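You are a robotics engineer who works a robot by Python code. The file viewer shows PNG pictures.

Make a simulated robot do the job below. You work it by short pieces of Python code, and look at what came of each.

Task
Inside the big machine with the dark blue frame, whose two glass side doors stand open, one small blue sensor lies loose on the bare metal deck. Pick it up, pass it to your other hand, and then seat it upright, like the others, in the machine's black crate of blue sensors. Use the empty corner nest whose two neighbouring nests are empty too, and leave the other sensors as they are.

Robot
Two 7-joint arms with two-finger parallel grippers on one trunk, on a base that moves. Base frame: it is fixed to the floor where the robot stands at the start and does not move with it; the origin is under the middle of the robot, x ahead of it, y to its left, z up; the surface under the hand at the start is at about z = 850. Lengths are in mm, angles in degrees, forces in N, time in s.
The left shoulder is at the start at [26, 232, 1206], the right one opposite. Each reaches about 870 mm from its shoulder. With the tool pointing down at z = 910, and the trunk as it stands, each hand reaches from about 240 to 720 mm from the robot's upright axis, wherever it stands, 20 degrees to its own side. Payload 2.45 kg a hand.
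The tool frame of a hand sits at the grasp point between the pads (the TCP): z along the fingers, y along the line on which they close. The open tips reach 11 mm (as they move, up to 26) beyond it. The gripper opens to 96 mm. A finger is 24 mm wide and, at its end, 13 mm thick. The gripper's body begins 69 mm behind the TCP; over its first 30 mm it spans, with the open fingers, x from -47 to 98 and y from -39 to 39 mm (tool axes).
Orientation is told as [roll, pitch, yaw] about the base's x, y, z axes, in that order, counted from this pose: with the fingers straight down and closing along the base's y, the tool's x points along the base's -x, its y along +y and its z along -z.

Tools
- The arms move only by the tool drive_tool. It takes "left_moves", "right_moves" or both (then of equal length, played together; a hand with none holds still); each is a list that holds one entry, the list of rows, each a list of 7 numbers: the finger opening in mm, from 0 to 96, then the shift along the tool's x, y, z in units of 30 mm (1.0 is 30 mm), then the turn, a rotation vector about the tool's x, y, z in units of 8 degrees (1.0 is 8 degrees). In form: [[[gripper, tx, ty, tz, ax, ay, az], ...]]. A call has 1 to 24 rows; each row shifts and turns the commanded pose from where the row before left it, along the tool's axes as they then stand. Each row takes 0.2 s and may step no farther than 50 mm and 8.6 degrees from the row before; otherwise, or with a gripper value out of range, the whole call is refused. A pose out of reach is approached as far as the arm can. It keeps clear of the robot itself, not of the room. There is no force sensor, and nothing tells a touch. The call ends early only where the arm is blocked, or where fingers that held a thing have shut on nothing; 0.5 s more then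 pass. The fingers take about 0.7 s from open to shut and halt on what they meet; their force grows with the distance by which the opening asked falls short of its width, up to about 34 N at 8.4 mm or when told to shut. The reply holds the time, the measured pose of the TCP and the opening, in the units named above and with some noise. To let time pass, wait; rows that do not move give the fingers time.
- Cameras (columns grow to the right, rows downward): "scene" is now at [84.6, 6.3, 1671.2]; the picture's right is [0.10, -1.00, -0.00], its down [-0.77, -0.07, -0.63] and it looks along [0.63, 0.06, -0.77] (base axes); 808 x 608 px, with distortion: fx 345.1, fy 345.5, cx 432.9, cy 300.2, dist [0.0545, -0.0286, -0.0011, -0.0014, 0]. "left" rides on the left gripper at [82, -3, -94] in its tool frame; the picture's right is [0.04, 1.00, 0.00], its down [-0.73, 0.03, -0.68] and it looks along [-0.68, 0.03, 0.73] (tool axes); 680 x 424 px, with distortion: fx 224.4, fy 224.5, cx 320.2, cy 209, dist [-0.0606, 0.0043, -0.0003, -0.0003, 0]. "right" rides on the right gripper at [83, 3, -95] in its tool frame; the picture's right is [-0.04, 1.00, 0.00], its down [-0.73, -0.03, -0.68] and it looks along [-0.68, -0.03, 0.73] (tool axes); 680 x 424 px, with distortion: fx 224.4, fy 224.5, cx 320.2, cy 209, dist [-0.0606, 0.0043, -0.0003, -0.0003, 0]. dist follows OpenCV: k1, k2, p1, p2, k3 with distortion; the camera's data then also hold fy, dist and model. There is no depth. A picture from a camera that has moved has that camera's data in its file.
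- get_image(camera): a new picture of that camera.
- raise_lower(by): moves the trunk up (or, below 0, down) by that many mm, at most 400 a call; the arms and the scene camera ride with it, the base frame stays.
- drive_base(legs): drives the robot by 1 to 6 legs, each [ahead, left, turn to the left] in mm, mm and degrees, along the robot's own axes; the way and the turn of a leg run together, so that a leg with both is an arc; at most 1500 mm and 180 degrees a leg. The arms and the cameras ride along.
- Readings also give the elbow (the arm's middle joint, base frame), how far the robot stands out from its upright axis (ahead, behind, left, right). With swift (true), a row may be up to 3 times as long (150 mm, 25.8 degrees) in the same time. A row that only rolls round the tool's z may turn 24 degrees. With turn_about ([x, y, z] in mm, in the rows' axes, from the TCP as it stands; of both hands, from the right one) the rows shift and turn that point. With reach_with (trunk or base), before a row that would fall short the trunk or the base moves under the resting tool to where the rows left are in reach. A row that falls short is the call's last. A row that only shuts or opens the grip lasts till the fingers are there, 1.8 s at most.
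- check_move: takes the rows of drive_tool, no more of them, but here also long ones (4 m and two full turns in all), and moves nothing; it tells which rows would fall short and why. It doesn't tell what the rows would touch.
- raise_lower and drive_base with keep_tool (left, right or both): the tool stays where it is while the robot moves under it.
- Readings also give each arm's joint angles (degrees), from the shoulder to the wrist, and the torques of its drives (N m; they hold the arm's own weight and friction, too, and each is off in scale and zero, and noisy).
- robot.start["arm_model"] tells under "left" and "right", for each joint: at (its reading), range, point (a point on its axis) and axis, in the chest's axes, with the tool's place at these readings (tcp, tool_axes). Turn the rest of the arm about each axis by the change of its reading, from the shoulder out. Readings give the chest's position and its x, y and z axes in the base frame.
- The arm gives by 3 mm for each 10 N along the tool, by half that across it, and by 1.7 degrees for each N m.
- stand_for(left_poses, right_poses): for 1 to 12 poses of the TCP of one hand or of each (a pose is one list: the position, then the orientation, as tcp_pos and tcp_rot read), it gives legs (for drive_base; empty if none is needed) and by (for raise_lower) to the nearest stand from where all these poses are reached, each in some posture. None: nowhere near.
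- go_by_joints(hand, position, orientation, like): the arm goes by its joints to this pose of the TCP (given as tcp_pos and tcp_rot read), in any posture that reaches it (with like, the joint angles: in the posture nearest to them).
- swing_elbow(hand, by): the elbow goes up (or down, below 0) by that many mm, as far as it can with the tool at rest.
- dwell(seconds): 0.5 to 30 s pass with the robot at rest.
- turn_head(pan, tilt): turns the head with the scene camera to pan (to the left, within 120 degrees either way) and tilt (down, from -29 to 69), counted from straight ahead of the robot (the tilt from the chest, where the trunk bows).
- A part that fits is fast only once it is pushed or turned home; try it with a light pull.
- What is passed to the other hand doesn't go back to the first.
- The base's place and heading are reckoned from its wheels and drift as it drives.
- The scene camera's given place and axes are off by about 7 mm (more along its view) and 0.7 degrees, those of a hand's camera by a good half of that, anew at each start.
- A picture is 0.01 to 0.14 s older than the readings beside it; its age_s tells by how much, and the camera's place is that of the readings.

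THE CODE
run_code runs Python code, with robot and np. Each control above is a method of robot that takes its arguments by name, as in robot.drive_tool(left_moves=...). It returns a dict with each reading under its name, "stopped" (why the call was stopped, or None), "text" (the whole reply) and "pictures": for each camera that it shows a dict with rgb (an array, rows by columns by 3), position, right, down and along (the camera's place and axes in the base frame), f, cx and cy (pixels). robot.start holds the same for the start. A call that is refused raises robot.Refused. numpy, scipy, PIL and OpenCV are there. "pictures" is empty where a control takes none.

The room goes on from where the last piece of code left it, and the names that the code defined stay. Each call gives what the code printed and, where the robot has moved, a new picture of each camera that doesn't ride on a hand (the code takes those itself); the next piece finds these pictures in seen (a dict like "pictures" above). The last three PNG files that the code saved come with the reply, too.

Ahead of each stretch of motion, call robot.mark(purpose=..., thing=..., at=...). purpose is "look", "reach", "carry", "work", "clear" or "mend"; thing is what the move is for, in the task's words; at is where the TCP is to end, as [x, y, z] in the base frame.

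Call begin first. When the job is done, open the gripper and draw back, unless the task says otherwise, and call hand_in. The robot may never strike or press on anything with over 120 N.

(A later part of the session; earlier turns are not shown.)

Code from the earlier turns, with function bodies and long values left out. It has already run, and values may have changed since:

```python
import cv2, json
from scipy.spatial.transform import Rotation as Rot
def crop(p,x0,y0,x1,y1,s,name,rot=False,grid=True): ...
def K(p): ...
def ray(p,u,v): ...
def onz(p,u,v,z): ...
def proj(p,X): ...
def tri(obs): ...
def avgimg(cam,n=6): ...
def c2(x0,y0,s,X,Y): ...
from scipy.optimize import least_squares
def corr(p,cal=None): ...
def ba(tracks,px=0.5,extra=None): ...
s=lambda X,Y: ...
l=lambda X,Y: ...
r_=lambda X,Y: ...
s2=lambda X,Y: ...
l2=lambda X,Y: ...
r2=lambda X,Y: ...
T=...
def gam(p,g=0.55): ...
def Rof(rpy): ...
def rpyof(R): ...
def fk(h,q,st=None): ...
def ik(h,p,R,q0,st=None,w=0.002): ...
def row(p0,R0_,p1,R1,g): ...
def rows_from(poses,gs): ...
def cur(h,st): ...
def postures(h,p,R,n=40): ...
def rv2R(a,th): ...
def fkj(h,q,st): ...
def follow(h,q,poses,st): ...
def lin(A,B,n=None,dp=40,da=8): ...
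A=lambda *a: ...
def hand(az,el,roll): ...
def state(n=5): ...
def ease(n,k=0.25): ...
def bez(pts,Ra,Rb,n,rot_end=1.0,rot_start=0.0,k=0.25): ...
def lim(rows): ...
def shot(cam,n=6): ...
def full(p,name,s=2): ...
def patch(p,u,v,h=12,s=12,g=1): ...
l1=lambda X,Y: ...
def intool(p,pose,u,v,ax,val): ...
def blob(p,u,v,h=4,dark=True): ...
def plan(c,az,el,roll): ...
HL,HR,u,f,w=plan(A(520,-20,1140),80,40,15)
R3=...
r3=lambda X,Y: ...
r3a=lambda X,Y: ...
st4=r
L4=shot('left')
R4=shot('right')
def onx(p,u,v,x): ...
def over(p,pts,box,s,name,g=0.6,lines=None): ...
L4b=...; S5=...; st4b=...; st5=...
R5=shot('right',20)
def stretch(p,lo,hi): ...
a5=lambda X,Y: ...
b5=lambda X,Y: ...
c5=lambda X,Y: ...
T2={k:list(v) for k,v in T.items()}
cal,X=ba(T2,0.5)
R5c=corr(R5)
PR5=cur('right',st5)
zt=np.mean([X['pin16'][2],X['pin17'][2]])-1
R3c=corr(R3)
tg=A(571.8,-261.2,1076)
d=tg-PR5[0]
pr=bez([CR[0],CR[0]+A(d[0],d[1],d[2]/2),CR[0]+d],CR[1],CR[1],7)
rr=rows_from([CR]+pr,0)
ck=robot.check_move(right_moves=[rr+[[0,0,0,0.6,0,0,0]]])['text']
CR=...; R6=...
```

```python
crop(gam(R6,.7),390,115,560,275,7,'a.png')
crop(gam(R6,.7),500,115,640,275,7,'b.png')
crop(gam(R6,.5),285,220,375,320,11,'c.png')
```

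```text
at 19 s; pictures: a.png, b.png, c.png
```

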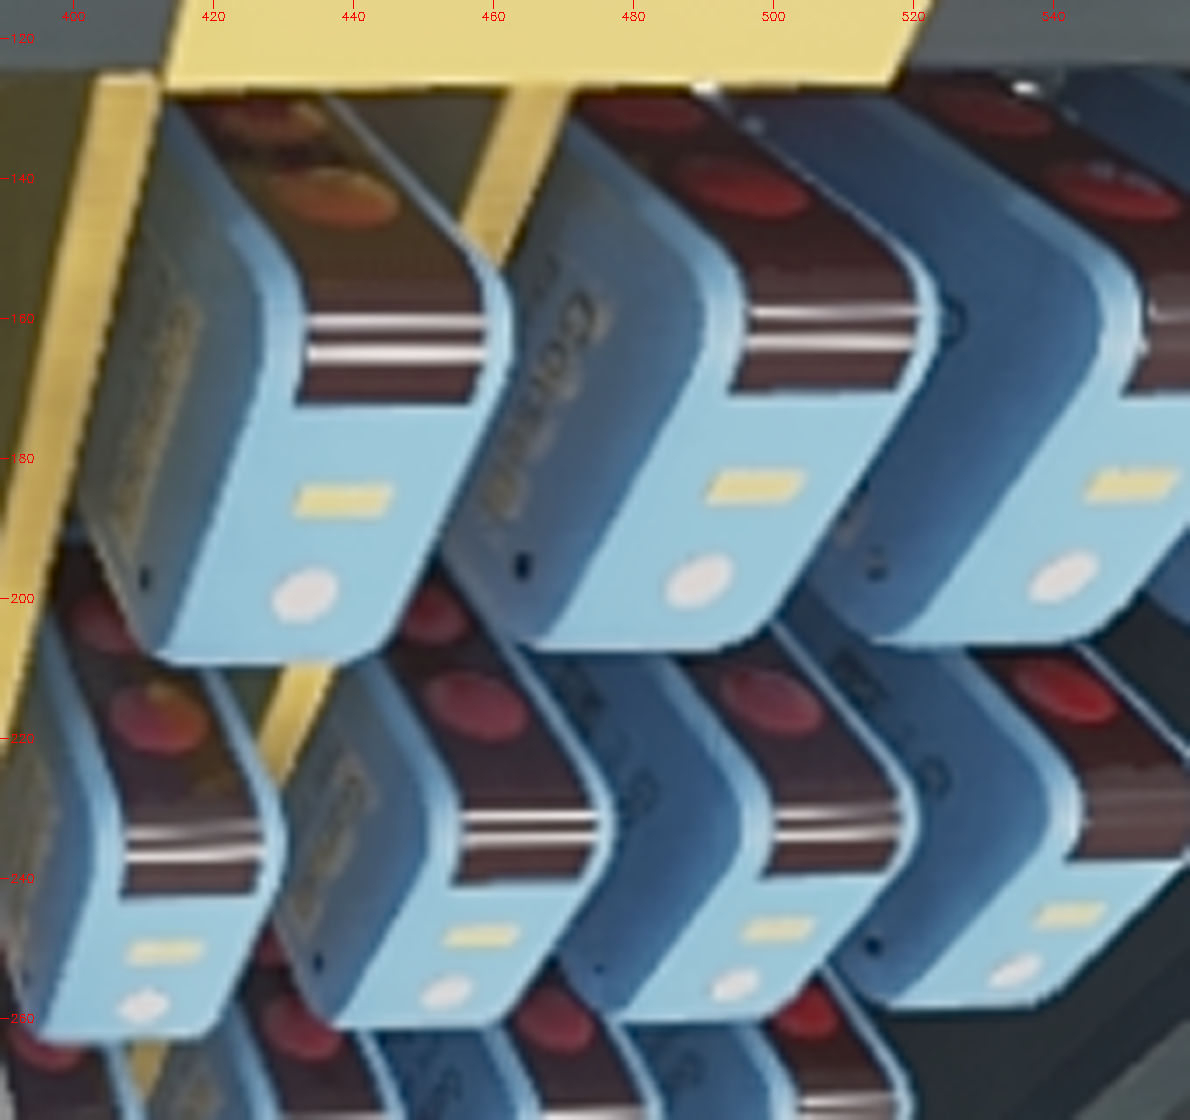

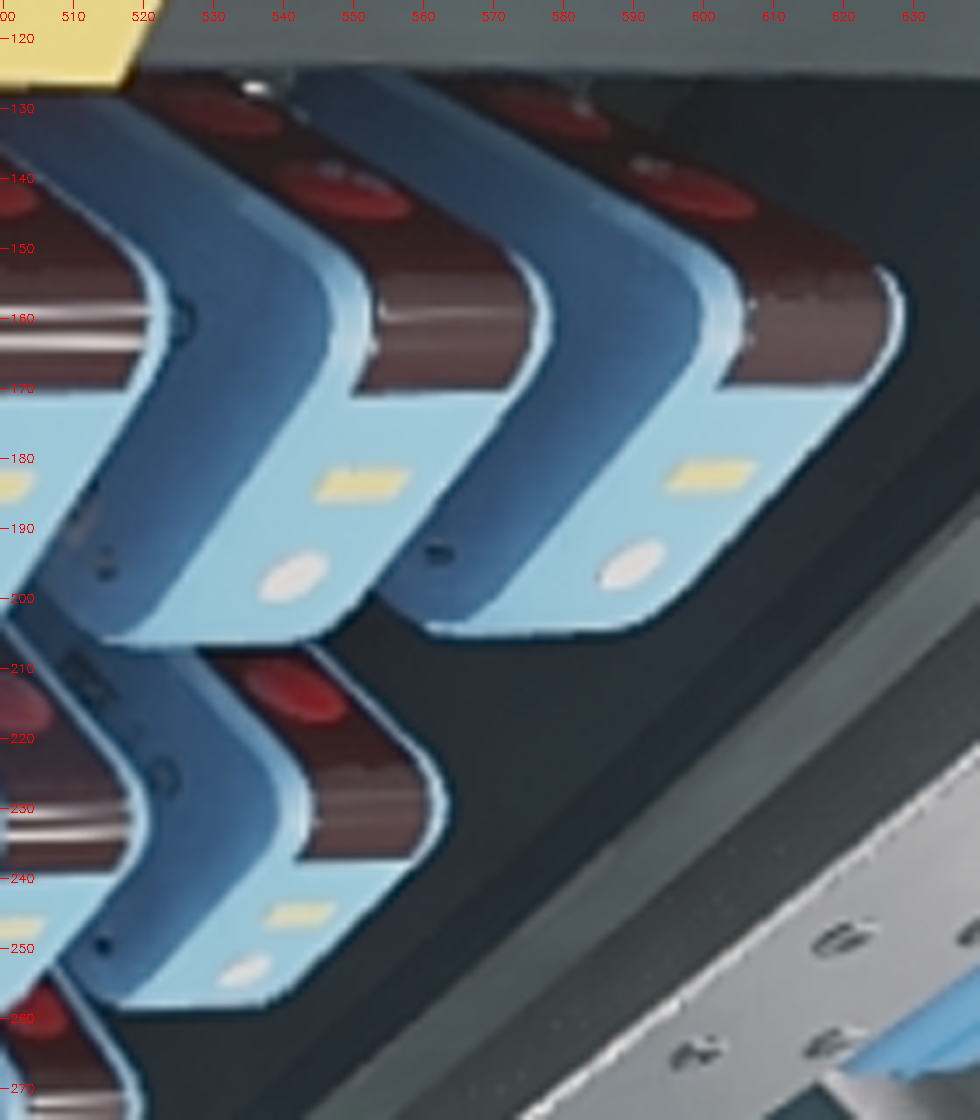

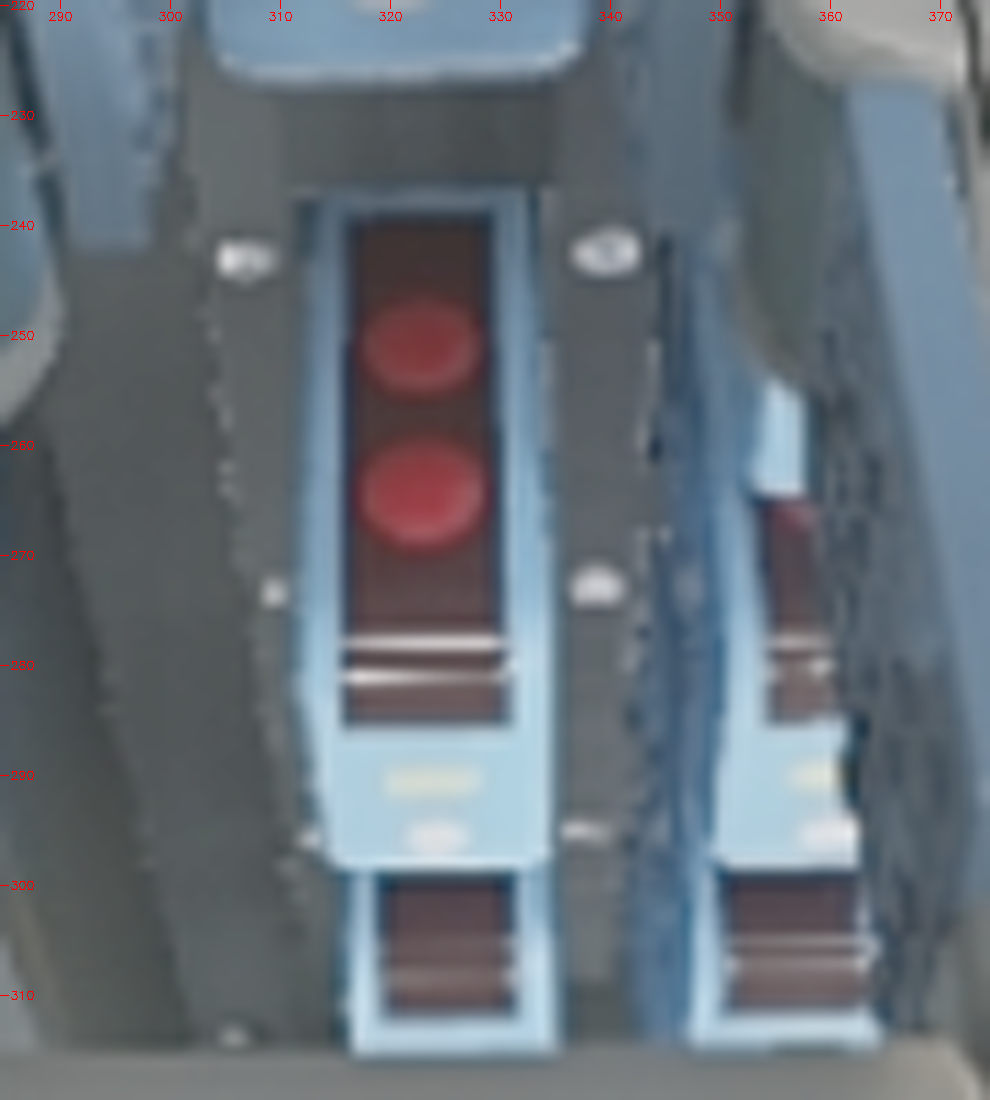

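```python
a6=lambda X,Y:(R6,*c2(390,115,7,X,Y)); b6=lambda X,Y:(R6,*c2(500,115,7,X,Y)); c6=lambda X,Y:(R6,*c2(285,220,11,X,Y)); d6=lambda X,Y:(R6,*c2(250,100,8,X,Y))
F=['led','btn','wa','wb','l1','l2']
SO={
'14':[dict(led=a6(344,501),btn=a6(305,595),wa=a6(294,408),wb=a6(474,404),l1=a6(337,198),l2=a6(268,118)),dict(led=b5(270,394),btn=b5(254,470),wa=b5(228,322),wb=b5(343,319)),dict(led=r3(691,376),btn=r3(712,425),wa=r3(637,338),wb=r3(706,314),l1=r3(598,254))],
'13':[dict(led=a6(755,487),btn=a6(699,581),wa=a6(725,395),wb=a6(897,391),l1=a6(747,191),l2=a6(648,112)),dict(led=b5(544,386),btn=b5(521,463),wa=b5(512,313),wb=b5(624,311)),dict(led=r3(869,307),btn=r3(893,359),wa=r3(812,273),wb=r3(884,247),l1=r3(762,192))],
'12':[dict(led=b6(362,485),btn=b6(294,577),wa=b6(351,397),wb=b6(508,391),l1=b6(347,193)),dict(led=b5(807,386),btn=b5(779,462)),dict(led=r3(1047,242),btn=r3(1072,294),l1=r3(927,131))],
'11':[dict(led=b6(711,476),btn=b6(632,566),wa=b6(716,388),wb=b6(864,384)),dict(led=b5(1063,384),btn=b5(1026,458)),dict(led=r3(1221,173),btn=r3(1247,223),l1=r3(1088,68))],
'24':[dict(led=a6(165,951),btn=a6(143,1005),wa=a6(120,900),wb=a6(256,893),l1=a6(159,718)),dict(led=b5(196,787),btn=b5(185,842),l1=b5(186,623),l2=b5(168,572)),dict(led=r3(819,680),btn=r3(841,729),l1=r3(717,539),l2=r3(670,501))],
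'23':[dict(led=a6(482,936),btn=a6(447,992),wa=a6(450,887),wb=a6(585,879),l1=a6(477,707)),dict(led=b5(426,778),btn=b5(406,832),l1=b5(416,613)),dict(led=r3(1000,613),btn=r3(1021,665),l1=r3(888,477),l2=r3(828,445))],
'22':[dict(led=a6(779,930),btn=a6(735,985),wa=a6(759,880),wb=a6(888,872),l1=a6(771,701)),dict(led=b5(644,777),btn=b5(623,831),l1=b5(635,613)),dict(led=r3(1183,553),btn=r3(1206,605),l1=r3(1055,420),l2=r3(986,391))],
'21':[dict(led=a6(1070,915),btn=a6(1015,970),l1=a6(1065,690)),dict(led=b5(864,771),btn=b5(837,825),l1=b5(854,607)),dict(led=r3(1367,486),l1=r3(1221,356),l2=r3(1144,331))],
'36':[dict(led=c6(433,782),btn=c6(436,837),wa=c6(342,729),wb=c6(511,724),l1=c6(422,494),l2=c6(420,345))],
'25':[dict(led=r3(640,736),btn=r3(660,785),wa=r3(585,700),wb=r3(658,680),l1=r3(551,594),l2=r3(513,554)),dict(l2=a5(883,830))],
'H':[dict(led=d6(558,831),btn=d6(566,939),wa=d6(438,727),wb=d6(664,718),l1=d6(547,458),l2=d6(549,351)),{k:(R6,)+c5(*a)[1:] for k,a in dict(led=(448,755),btn=(456,876),wa=(311,635),wb=(567,627),l1=(435,333),l2=(438,212)).items()}],
}
FP={'pin16':[r3(308,318),a5(721,276),d6(746,264)],'pin17':[r3(168,365),a5(383,290),d6(352,278)],'h1':[r3(76,333),a5(82,72),blob(R6,239.5,115.5,8)],'h2':[blob(R5,257,99,5),blob(R6,218,147.5,7)],
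'y3':[r3(498,240),b5(125,105),a6(163,94)],'y2':[r3(763,146),b5(587,99),a6(893,86)],'ps1':[blob(R5,208.5,107.3,3),blob(R6,134.5,166,4)],'ps2':[blob(R5,220,141.3,3),blob(R6,164.5,210.5,3)],
'n5BL':[r3(393,463),a5(767,620)]}
def modelfit(SO,FP,views,ref):
    ks=list(SO);fk_=list(FP)
    base={id(p):corr(p) for p in views}
    def unpack(x):
        cams={}
        for i,p in enumerate(views):
            d=x[6*i:6*i+6];q=dict(base[id(p)]);q['position']=q['position']+d[:3];Rr=Rot.from_rotvec(np.radians(d[3:])).as_matrix()
            for k in ['right','down','along']: q[k]=Rr@q[k]
            cams[id(p)]=q
        o=6*len(views);m=x[o:o+9];o+=9
        M={'led':A(0,0,0),'btn':A(0,m[0],m[1]),'wa':A(-m[2],m[3],m[4]),'wb':A(m[2],m[3],m[4]),'l1':A(0,m[5],m[6]),'l2':A(0,m[5],m[7])}
        S={k:x[o+6*i:o+6*i+6] for i,k in enumerate(ks)};o+=6*len(ks)
        Pp={k:x[o+3*i:o+3*i+3] for i,k in enumerate(fk_)}
        return cams,M,m[8],S,Pp
    def f(x):
        cams,M,z0,S,Pp=unpack(x);r=[]
        for i,p in enumerate(views): r.append(x[6*i:6*i+6]/(A(.05,.05,.05,.3,.3,.3) if p is ref else A(1.2,1.2,1.2,.3,.3,.3)))
        for k in ks:
            s_=S[k];Rr=Rot.from_rotvec(np.radians(s_[3:])).as_matrix()
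            r.append(s_[3:]/2 if k[0]=='H' else np.r_[(s_[2]-z0)/.1,s_[3:5]/.1,s_[5]/2])
            for ob in SO[k]:
                for n,(p,u_,v_) in ob.items(): r.append((proj(cams[id(p)],s_[:3]+Rr@M[n])[0]-[u_,v_])/.35)
        for k in fk_:
            for p,u_,v_ in FP[k]: r.append((proj(cams[id(p)],Pp[k])[0]-[u_,v_])/.45)
        return np.concatenate(r)
    x0=[np.zeros(6*len(views)),A(-10.5,0,7.5,10,0,20,-22,-36,1063)]
    for k in ks:
        p,u_,v_=SO[k][0]['led'];x0.append(np.r_[onz(corr(p),u_,v_,1077 if k=='H' else 1063),0,0,0])
    for k in fk_: x0.append(tri([(corr(p),u_,v_) for p,u_,v_ in FP[k]])[0])
    s=least_squares(f,np.concatenate(x0),loss='soft_l1',f_scale=2,x_scale='jac')
    cams,M,z0,S,Pp=unpack(s.x)
    print('rms',np.sqrt(np.mean(s.fun**2)),s.x[:6*len(views)].reshape(-1,6));print(M)
    for k in S: print(k,S[k])
    for k in Pp: print(k,Pp[k])
    return cams,M,S,Pp
cams,M,S,Pp=modelfit(SO,FP,[R3,R5,R6],R6)
for zt in [Pp['pin16'][2]-1.5,Pp['pin16'][2]-.5]:
  print(zt)
  for nm,o in [('F',a5(530,204)),('F5',a5(830,186)),('FR',a5(680,195)),('FL',a5(425,207)),('n5 BL',a5(767,620)),('n5B',d6(950,598)),('n6B',r3(330,477)),('L',d6(403,260)),('R',d6(697,240)),('outL',d6(305,300)),('outR',d6(800,300)),('p36L',c6(243,260)),('p36R',c6(607,253)),('f36',c6(420,184))]:
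    print(nm,onz(cams[id(o[0])],*o[1:],zt))
```

```text
rms 0.4594930672186294 [[ 0.12 -0.39 -0.27  0.01  0.   -0.02]
 [-0.59  0.03  0.79  0.11  0.02  0.06]
 [ 0.    0.   -0.   -0.13  0.18 -0.09]]
{'led': array([0., 0., 0.]), 'btn': array([  0.  , -10.6 ,  -0.06]), 'wa': array([-7.39,  9.79,  0.15]), 'wb': array([7.39, 9.79, 0.15]), 'l1': array([  0.  ,  19.16, -17.53]), 'l2': array([  0.  ,  19.16, -33.45])}
14 [ 641.06 -258.48 1066.13   -0.01    0.02   -1.05]
13 [ 677.12 -258.31 1066.13   -0.01   -0.02   -0.56]
12 [ 712.8  -259.04 1066.15    0.01   -0.01    0.62]
11 [ 748.25 -258.93 1066.14   -0.     -0.01    1.07]
24 [ 640.55 -321.19 1066.13    0.     -0.      0.33]
23 [ 676.4  -320.82 1066.14    0.      0.01   -0.15]
22 [ 711.81 -321.88 1066.14   -0.      0.01    0.68]
21 [ 747.52 -321.84 1066.14   -0.      0.      0.59]
36 [ 568.24 -382.7  1066.14   -0.01    0.      0.29]
25 [ 605.32 -321.16 1066.14    0.01    0.01    0.13]
H [ 570.3  -258.39 1078.17    0.2    -0.12    0.01]
pin16 [ 587.52 -245.85 1015.8 ]
pin17 [ 552.06 -245.08 1017.11]
h1 [ 533.38 -213.99 1061.52]
h2 [ 515.9  -231.04 1059.7 ]
y3 [ 619.08 -223.9  1062.14]
y2 [ 674.5  -224.53 1061.57]
ps1 [ 481.08 -228.44 1080.99]
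ps2 [ 480.18 -258.49 1079.96]
n5BL [ 592.93 -284.89 1013.83]
1014.3043358733813
F [ 568.05 -238.27 1014.3 ]
F5 [ 599.   -237.89 1014.3 ]
FR [ 583.56 -238.11 1014.3 ]
FL [ 557.17 -238.02 1014.3 ]
n5 BL [ 592.99 -284.55 1014.3 ]
n5B [ 609.56 -284.08 1014.3 ]
n6B [ 577.74 -283.33 1014.3 ]
L [ 556.37 -244.83 1014.3 ]
R [ 583.1  -244.18 1014.3 ]
outL [ 546.89 -248.23 1014.3 ]
outR [ 592.61 -250.34 1014.3 ]
p36L [ 549.8  -373.25 1014.3 ]
p36R [ 586.64 -373.71 1014.3 ]
f36 [ 568.21 -362.13 1014.3 ]
1015.3043358733813
F [ 568.07 -238.01 1015.3 ]
F5 [ 598.91 -237.64 1015.3 ]
FR [ 583.52 -237.85 1015.3 ]
FL [ 557.24 -237.76 1015.3 ]
n5 BL [ 592.92 -284.11 1015.3 ]
n5B [ 609.34 -283.39 1015.3 ]
n6B [ 577.58 -282.78 1015.3 ]
L [ 556.49 -244.39 1015.3 ]
R [ 583.05 -243.74 1015.3 ]
outL [ 547.07 -247.77 1015.3 ]
outR [ 592.5  -249.87 1015.3 ]
p36L [ 549.96 -371.99 1015.3 ]
p36R [ 586.57 -372.45 1015.3 ]
f36 [ 568.25 -360.94 1015.3 ]
at 19 s; pictures: none, as the robot has not moved
```

```python
C6=cams[id(R6)]
def spt(k,n): return S[k][:3]+Rot.from_rotvec(np.radians(S[k][3:])).as_matrix()@M[n]
REF=[spt(k,n) for k in ['14','13','12','11','24','23','22','21','36'] for n in ['led','btn']]+[Pp[k] for k in ['h1','h2','ps1','ps2']]+[spt('36','l2'),spt('24','l1'),spt('23','l1')]
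REF=np.array(REF);HP=np.array([spt('H',n) for n in F])
def cmat(p): return np.array([p['right'],p['down'],p['along']]).T
def lk(p0,p1,uv0,uv1,win=15):
    g0=gam(p0,.7)[:,:,0].copy();g1=gam(p1,.7)[:,:,0].copy()
    o,ok,_=cv2.calcOpticalFlowPyrLK(g0,g1,uv0.astype(np.float32),uv1.astype(np.float32).copy(),winSize=(win,win),maxLevel=1,flags=cv2.OPTFLOW_USE_INITIAL_FLOW,criteria=(3,50,0.001))
    return o
def track(p):
    q=corr(p);D=cmat(C6)@cmat(corr(R6)).T
    for k in ['right','down','along']: q[k]=D@q[k]
    uv=lk(R6,p,proj(C6,REF),proj(q,REF))
    def mk(d):
        w=dict(q);w['position']=q['position']+d[:3];Rr=Rot.from_rotvec(np.radians(d[3:])).as_matrix()
        for k in ['right','down','along']: w[k]=Rr@q[k]
        return w
    s=least_squares(lambda d:(proj(mk(d),REF)-uv).ravel(),np.zeros(6),loss='soft_l1',f_scale=.4)
    w=mk(s.x);print('pose corr',s.x,'res',np.median(np.abs(s.fun)))
    h0=proj(C6,HP);h1=lk(R6,p,h0,h0,11);print('held px shift',(h1-h0).round(1).tolist())
    Rr=cmat(w)@cmat(C6).T
    T_=lambda Y:w['position']+Rr@(Y-C6['position'])
    print('LED',T_(HP[0]),'foot',T_(HP[0]+A(0,0,-55)),'rot',np.degrees(Rot.from_matrix(Rr).as_rotvec()))
    return w
def nudge(d,n=2,g=0):
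    global CR
    pr=[(CR[0]+A(*d)*(i+1)/n,CR[1]) for i in range(n)]
    r=robot.drive_tool(right_moves=[rows_from([CR]+pr,g)]);CR=pr[-1]
    print({k:r[k] for k in ['stopped','right_tcp_pos','right_tcp_rot','right_finger_gap','right_joint angles','right_joint torques','right_elbow','stands out']});return r
robot.mark(purpose='carry',thing='blue sensor, into the empty corner nest',at=[572,-258,1065])
st7=nudge((-0.3,0.5,-7))
R7=shot('right',8);C7=track(R7);crop(gam(R7,.55),250,100,400,240,8,'b.png')
```

```text
{'stopped': None, 'right_tcp_pos': [570.4, -259.0, 1068.9], 'right_tcp_rot': [-0.2, 0.0, -90.1], 'right_finger_gap': 22.1, 'right_joint angles': [-61.6, 143.5, 58.1, 79.7, -66.1, 79.8, -54.9], 'right_joint torques': [27.72, 1.53, 6.53, -3.7, -0.08, 0.04, -0.03], 'right_elbow': [292.2, -417.8, 1324.8], 'stands out': [624.0, 276.0, 494.0, 498.0]}
pose corr [-0.67 -1.1   0.08  0.03  0.09  0.06] res 0.08575061012058427
held px shift [[-0.1, -0.0], [-0.0, 0.0], [0.0, -0.0], [-0.0, -0.0], [1.8, -0.0], [0.7, -0.4]]
LED [ 570.11 -258.77 1070.93] foot [ 570.09 -258.75 1015.93] rot [0.02 0.03 0.02]
at 20 s; pictures: scene, b.png
```

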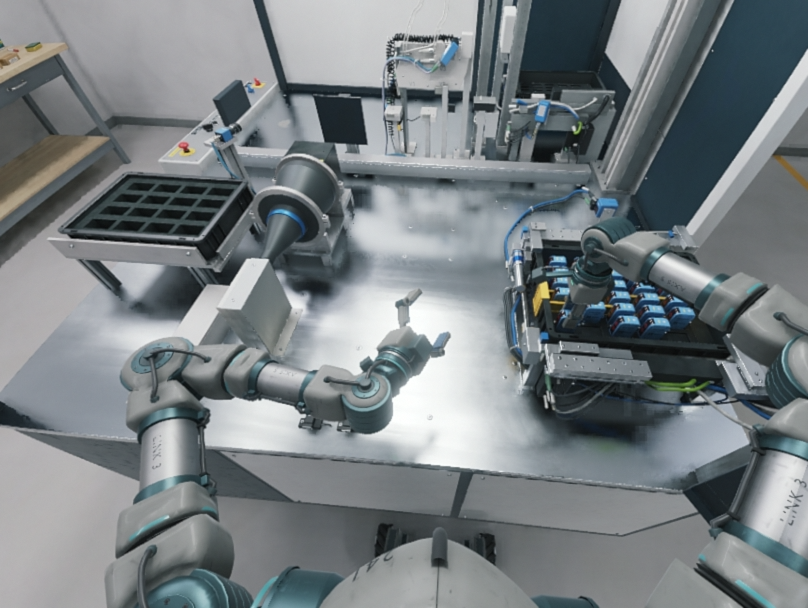

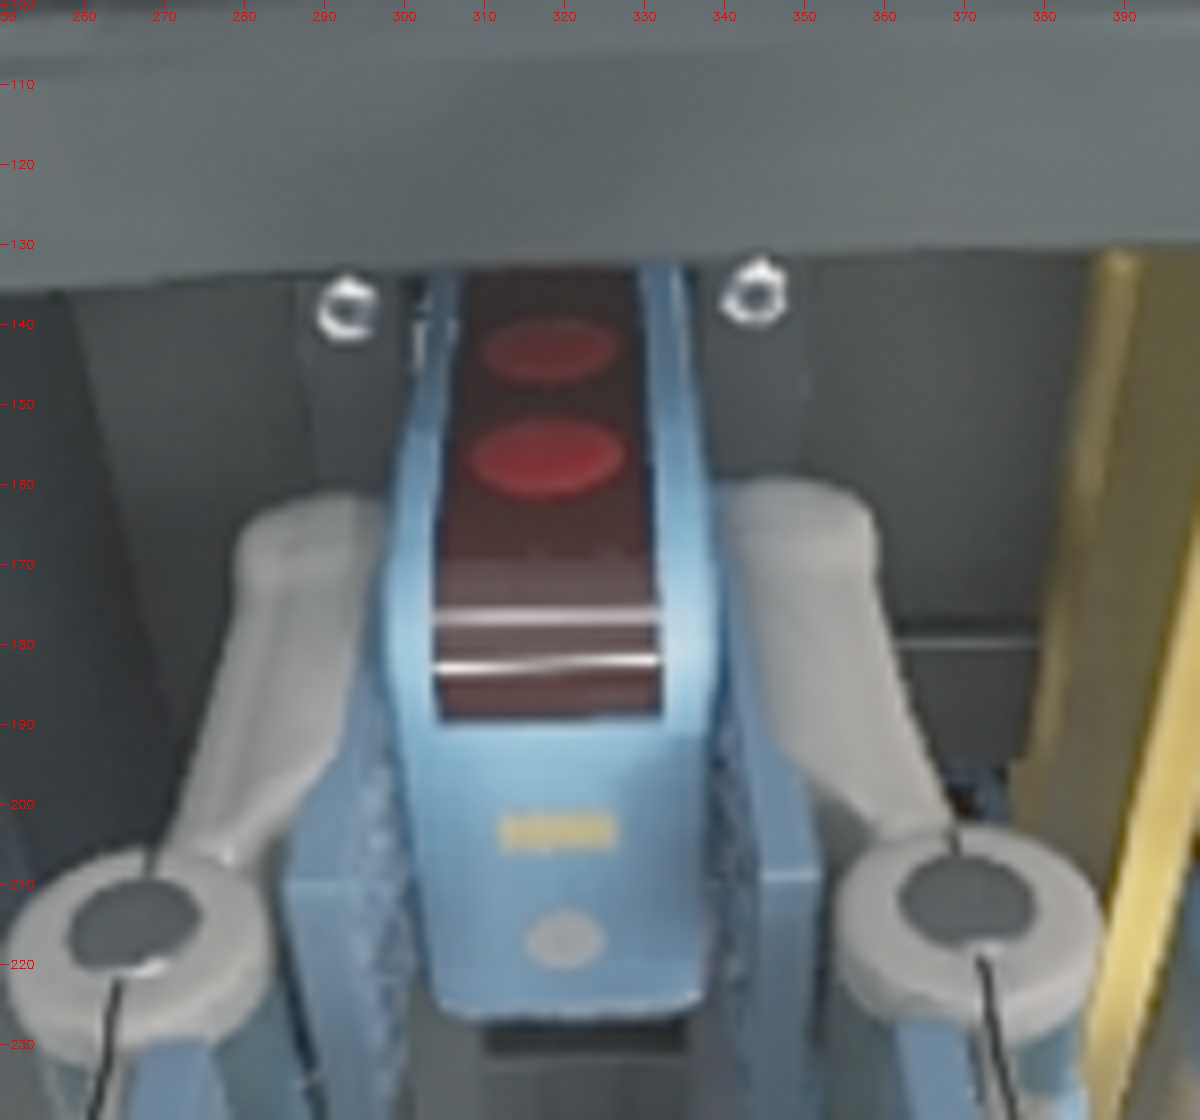

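```python
st8=nudge((-0.2,0.5,-7.2))
R8=shot('right',8);C8=track(R8);full(R8,'a.png')
```

```text
{'stopped': None, 'right_tcp_pos': [572.1, -256.1, 1063.4], 'right_tcp_rot': [0.0, 0.0, -90.1], 'right_finger_gap': 22.1, 'right_joint angles': [-61.9, 143.6, 57.8, 80.1, -66.4, 79.0, -54.5], 'right_joint torques': [24.45, 1.5, 5.61, -3.9, 0.3, 0.15, -0.07], 'right_elbow': [293.9, -417.8, 1320.4], 'stands out': [623.0, 276.0, 494.0, 497.0]}
pose corr [-1.44 -0.36  0.68  0.12 -0.12  0.09] res 0.1391498616163176
held px shift [[0.1, -0.0], [-0.0, 0.0], [-0.0, -0.0], [-0.0, -0.1], [4.4, 0.2], [-6.3, -25.1]]
LED [ 569.62 -256.49 1065.67] foot [ 569.78 -256.45 1010.67] rot [ 0.04 -0.17  0.06]
at 21 s; pictures: scene, a.png
```

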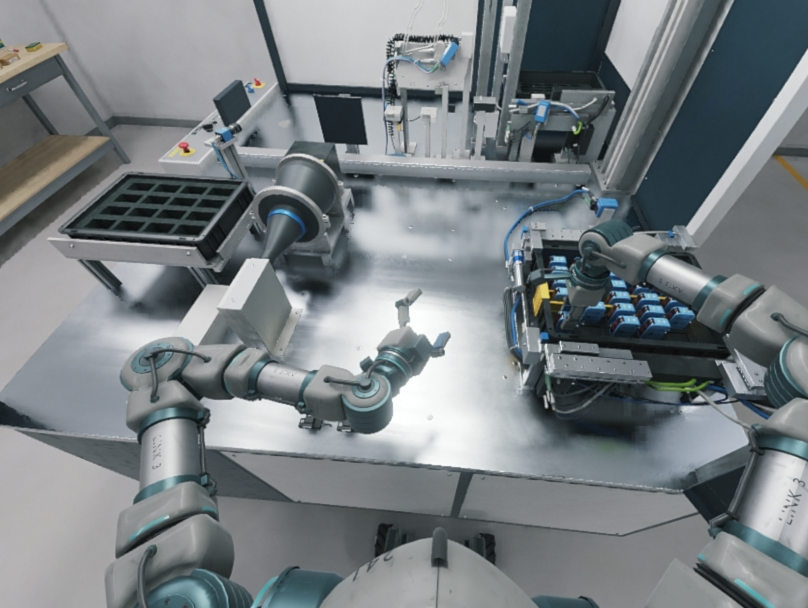

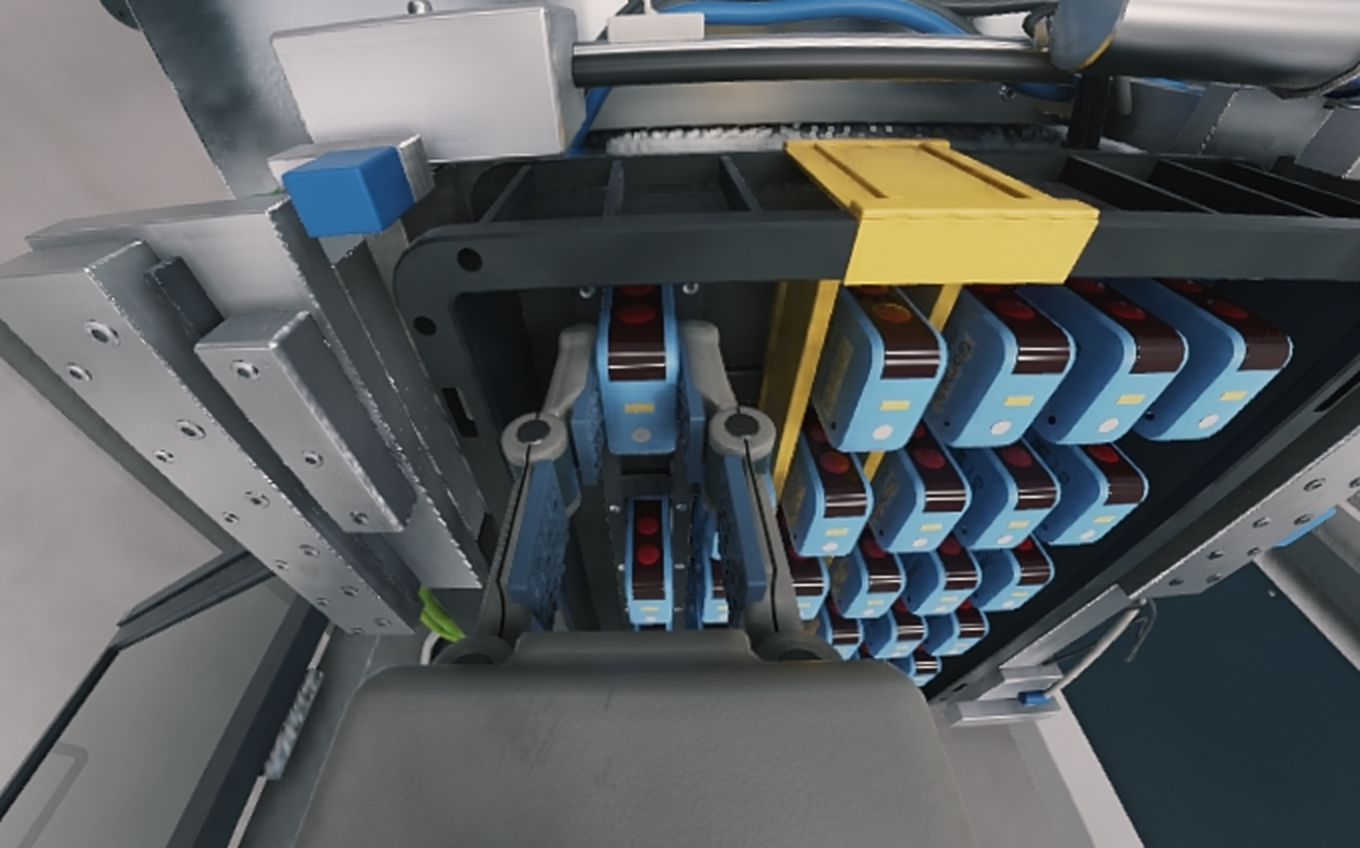

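```python
pr=bez([CR[0],CR[0]+A(0,0,70),CR[0]+A(0,0,95),CR[0]+A(-5,25,125)],CR[1],CR[1],7)
rr=[[38,0,0,0,0,0,0]]+rows_from([CR]+pr,38)
ck=robot.check_move(right_moves=[rr])['text'];print(ck)
if ck.startswith('every'):
    robot.mark(purpose='clear',thing='blue sensor seated in the corner nest',at=[float(x) for x in pr[-1][0]])
    r=robot.drive_tool(right_moves=[rr]);print(r['text']);st9=r;CR=pr[-1]
    R9=shot('right',10);S9=shot('scene',8);full(R9,'a.png');crop(gam(R9,.55),270,75,450,205,7,'b.png');crop(gam(S9,.7),530,245,710,350,7,'c.png')
```

```text
every row is in reach
time: 22.9
left_tcp_pos: [474.2, 44.6, 1151.2]
left_tcp_rot: [75.0, -39.8, -100.3]
left_finger_gap: 91.8
left_joint angles: [85.4, 39.9, -86.5, 140.8, 8.5, -81.5, 35.7]
left_joint torques: [12.81, -0.85, 9.64, 0.2, -1.19, -0.13, 0.09]
left_elbow: [307.9, 430.5, 1174.0]
right_tcp_pos: [567.1, -230.7, 1190.0]
right_tcp_rot: [0.0, 0.1, -90.1]
right_finger_gap: 37.7
right_joint angles: [-60.8, 146.3, 76.4, 72.4, -69.1, 98.7, -52.3]
right_joint torques: [26.16, 2.34, 6.25, -3.31, 0.12, 0.16, -0.14]
right_elbow: [295.9, -396.3, 1338.8]
right joints allow a turn about the tool's z of: [220.0, -120.0]
trunk travel left (down, up): [-374.0, 193.0]
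robot x, y, heading: [2.1, 2.2, 0.2]
stands out: [620.0, 276.0, 494.0, 475.0]
chest position: [10.9, -0.5, 1206.8]
chest axes: [[0.9994, -0.0001, -0.0333], [0.0001, 1.0, 0.0003], [0.0333, -0.0003, 0.9994]]
head pan, tilt: [5.5, 50.5]
at 23 s; pictures: scene, a.png, b.png, c.png
```

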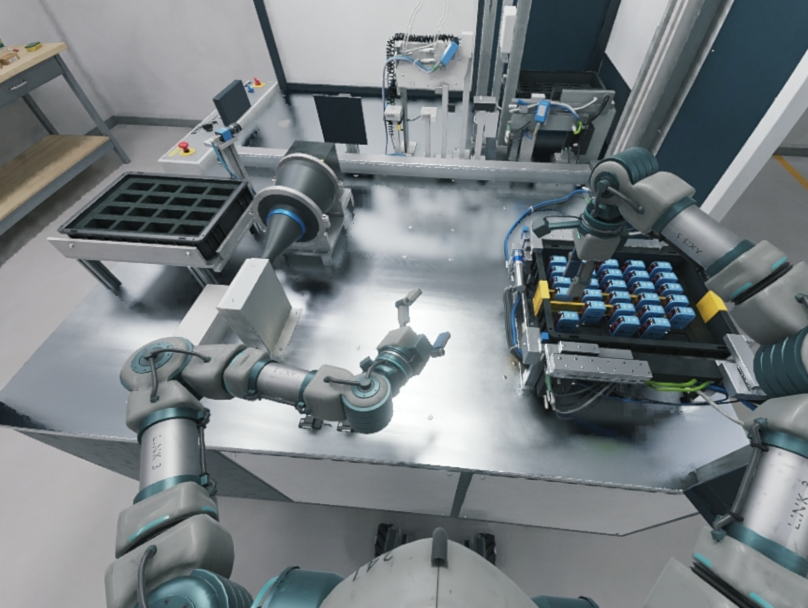

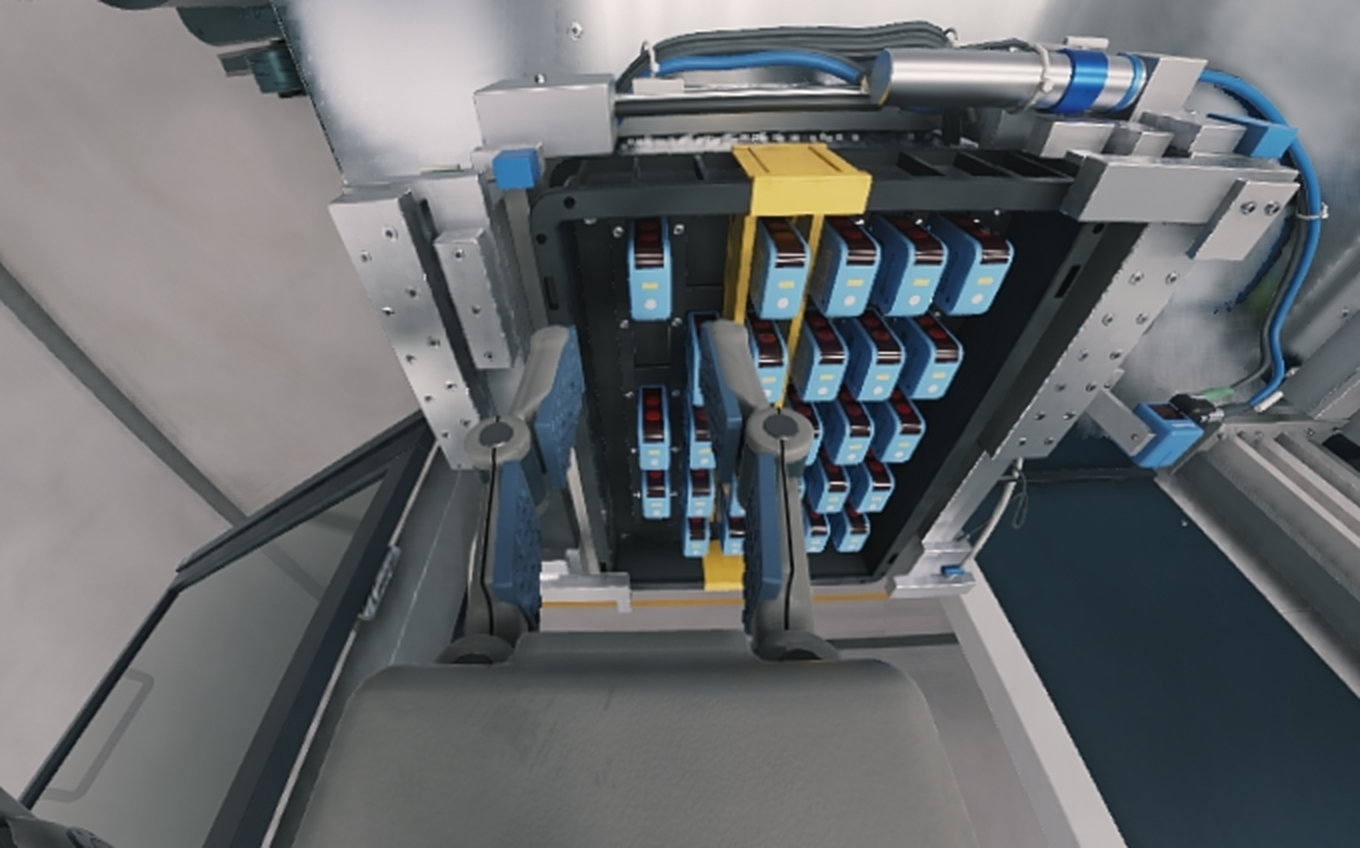

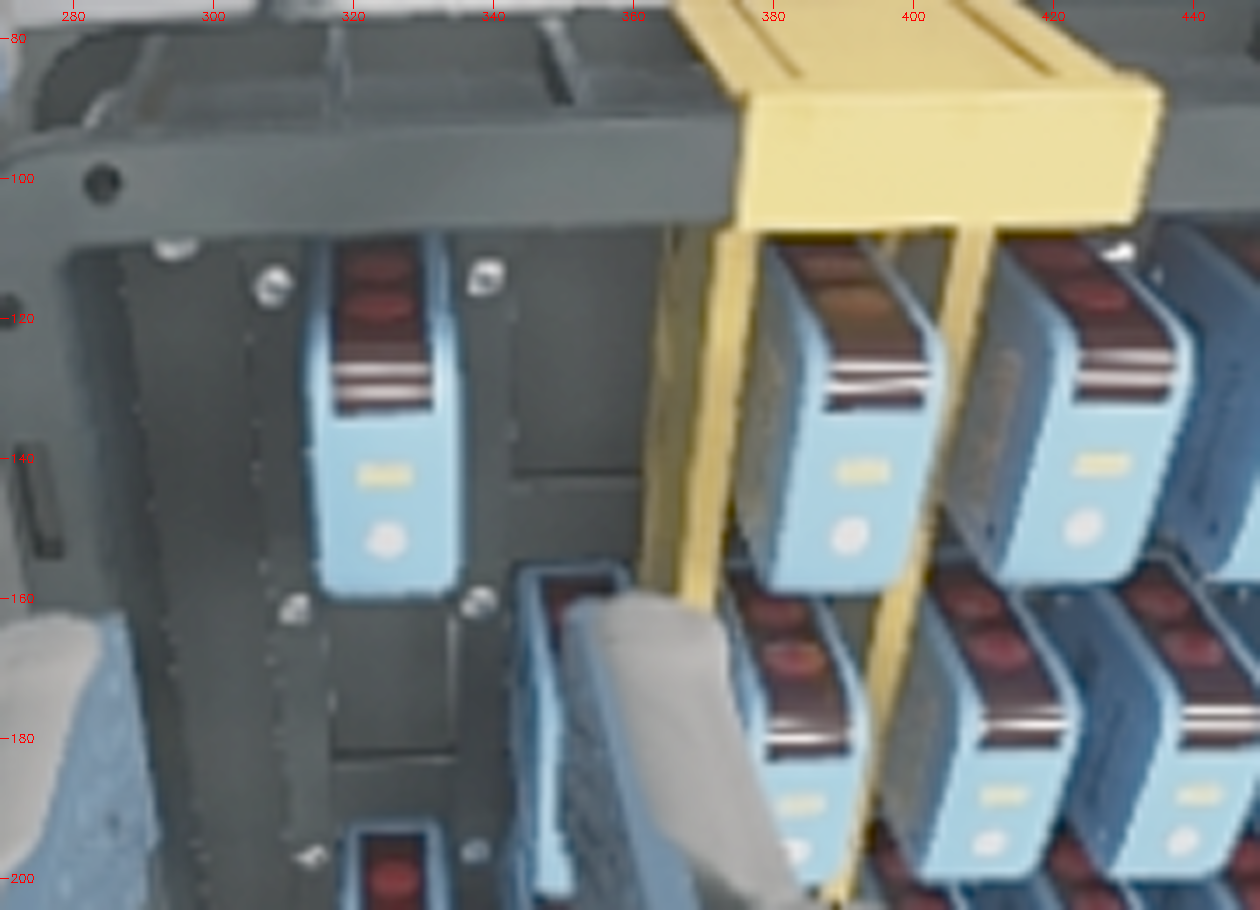

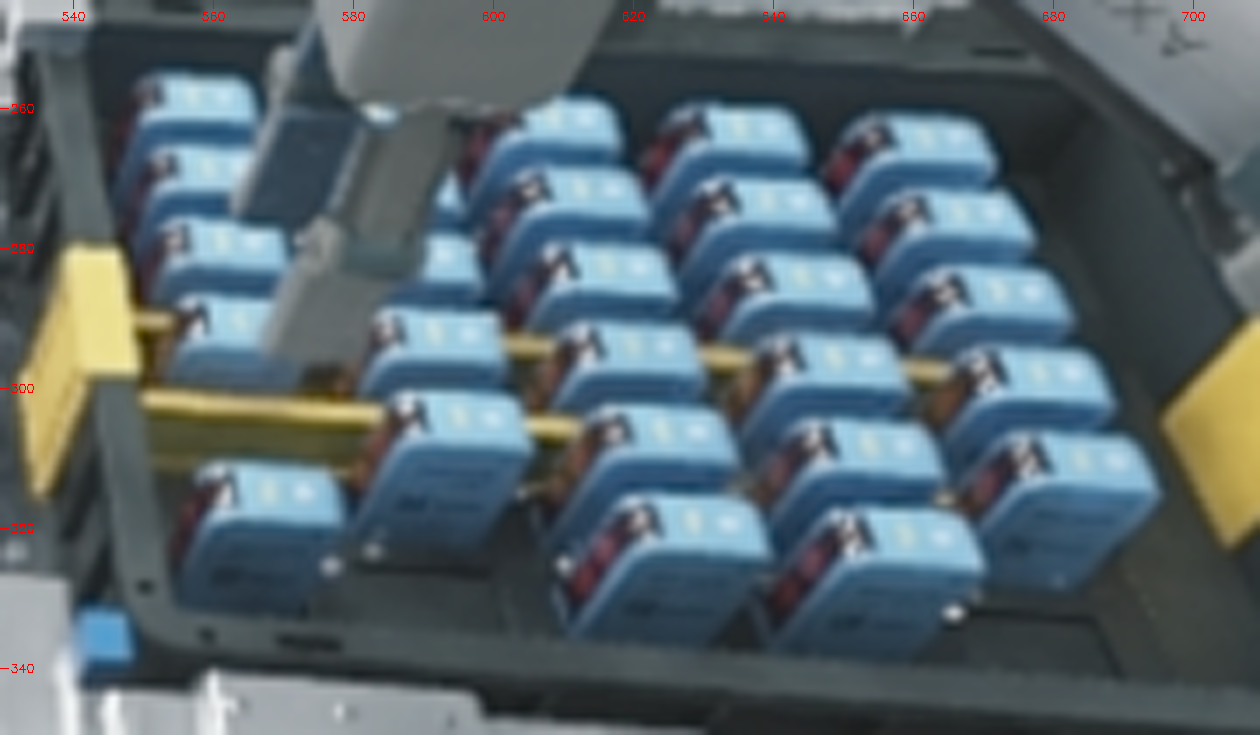

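```python
e9=lambda X,Y:c2(270,75,7,X,Y); s9=lambda X,Y:c2(530,245,7,X,Y)
def refit(p,Xs,uv):
    q=corr(p)
    def mk(d):
        w=dict(q);w['position']=q['position']+d[:3];Rr=Rot.from_rotvec(np.radians(d[3:])).as_matrix()
        for k in ['right','down','along']: w[k]=Rr@q[k]
        return w
    s=least_squares(lambda d:np.r_[(proj(mk(d),Xs)-uv).ravel()/.3,d/A(2,2,2,.3,.3,.3)],np.zeros(6));print('max px',np.abs(s.fun[:-6]).max()*.3);return mk(s.x)
c9=refit(R9,[spt(k,n) for k in ['14','13','23','22'] for n in ['led','btn']]+[Pp['h1']],[e9(*a) for a in [(863,472),(849,537),(1102,465),(1083,527),(1004,796),(989,843),(1200,794),(1182,842),(102,184)]])
sc9=refit(S9,[spt(k,n) for k in ['25','24','36','13'] for n in ['led','btn']],[s9(*a) for a in [(459,418),(494,420),(436,332),(470,334),(692,523),(730,525),(221,243),(251,243)]])
print('LED',tri([(c9,*e9(385,476)),(sc9,*s9(268,491))]),'btn',tri([(c9,*e9(387,540)),(sc9,*s9(303,492))]))
```

```text
max px 0.19141951108443322
max px 0.458135636841007
LED (array([ 569.91, -255.72, 1066.43]), [0.3, 0.3]) btn (array([ 569.85, -266.07, 1067.05]), [0.2, 0.2])
at 23 s; pictures: none, as the robot has not moved
```

```python
obs=[(c9,'led',e9(385,476)),(c9,'btn',e9(387,540)),(c9,'wa',e9(334,417)),(c9,'wb',e9(433,412)),(c9,'l1',e9(381,305)),(c9,'l2',e9(380,267)),(sc9,'led',s9(268,491)),(sc9,'btn',s9(303,492))]
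s_=least_squares(lambda d:np.concatenate([proj(c,d[:3]+Rot.from_rotvec(np.radians(d[3:])).as_matrix()@M[n])[0]-uv for c,n,uv in obs]),A(570,-257,1066,0,0,0))
print(s_.x,np.abs(s_.fun).max())
```

```text
[ 569.99 -255.98 1066.59   -0.46   -0.36   -0.25] 0.27035781350548405
at 23 s; pictures: none, as the robot has not moved
```

Request:
hand_in()

```text
Handed in.
```

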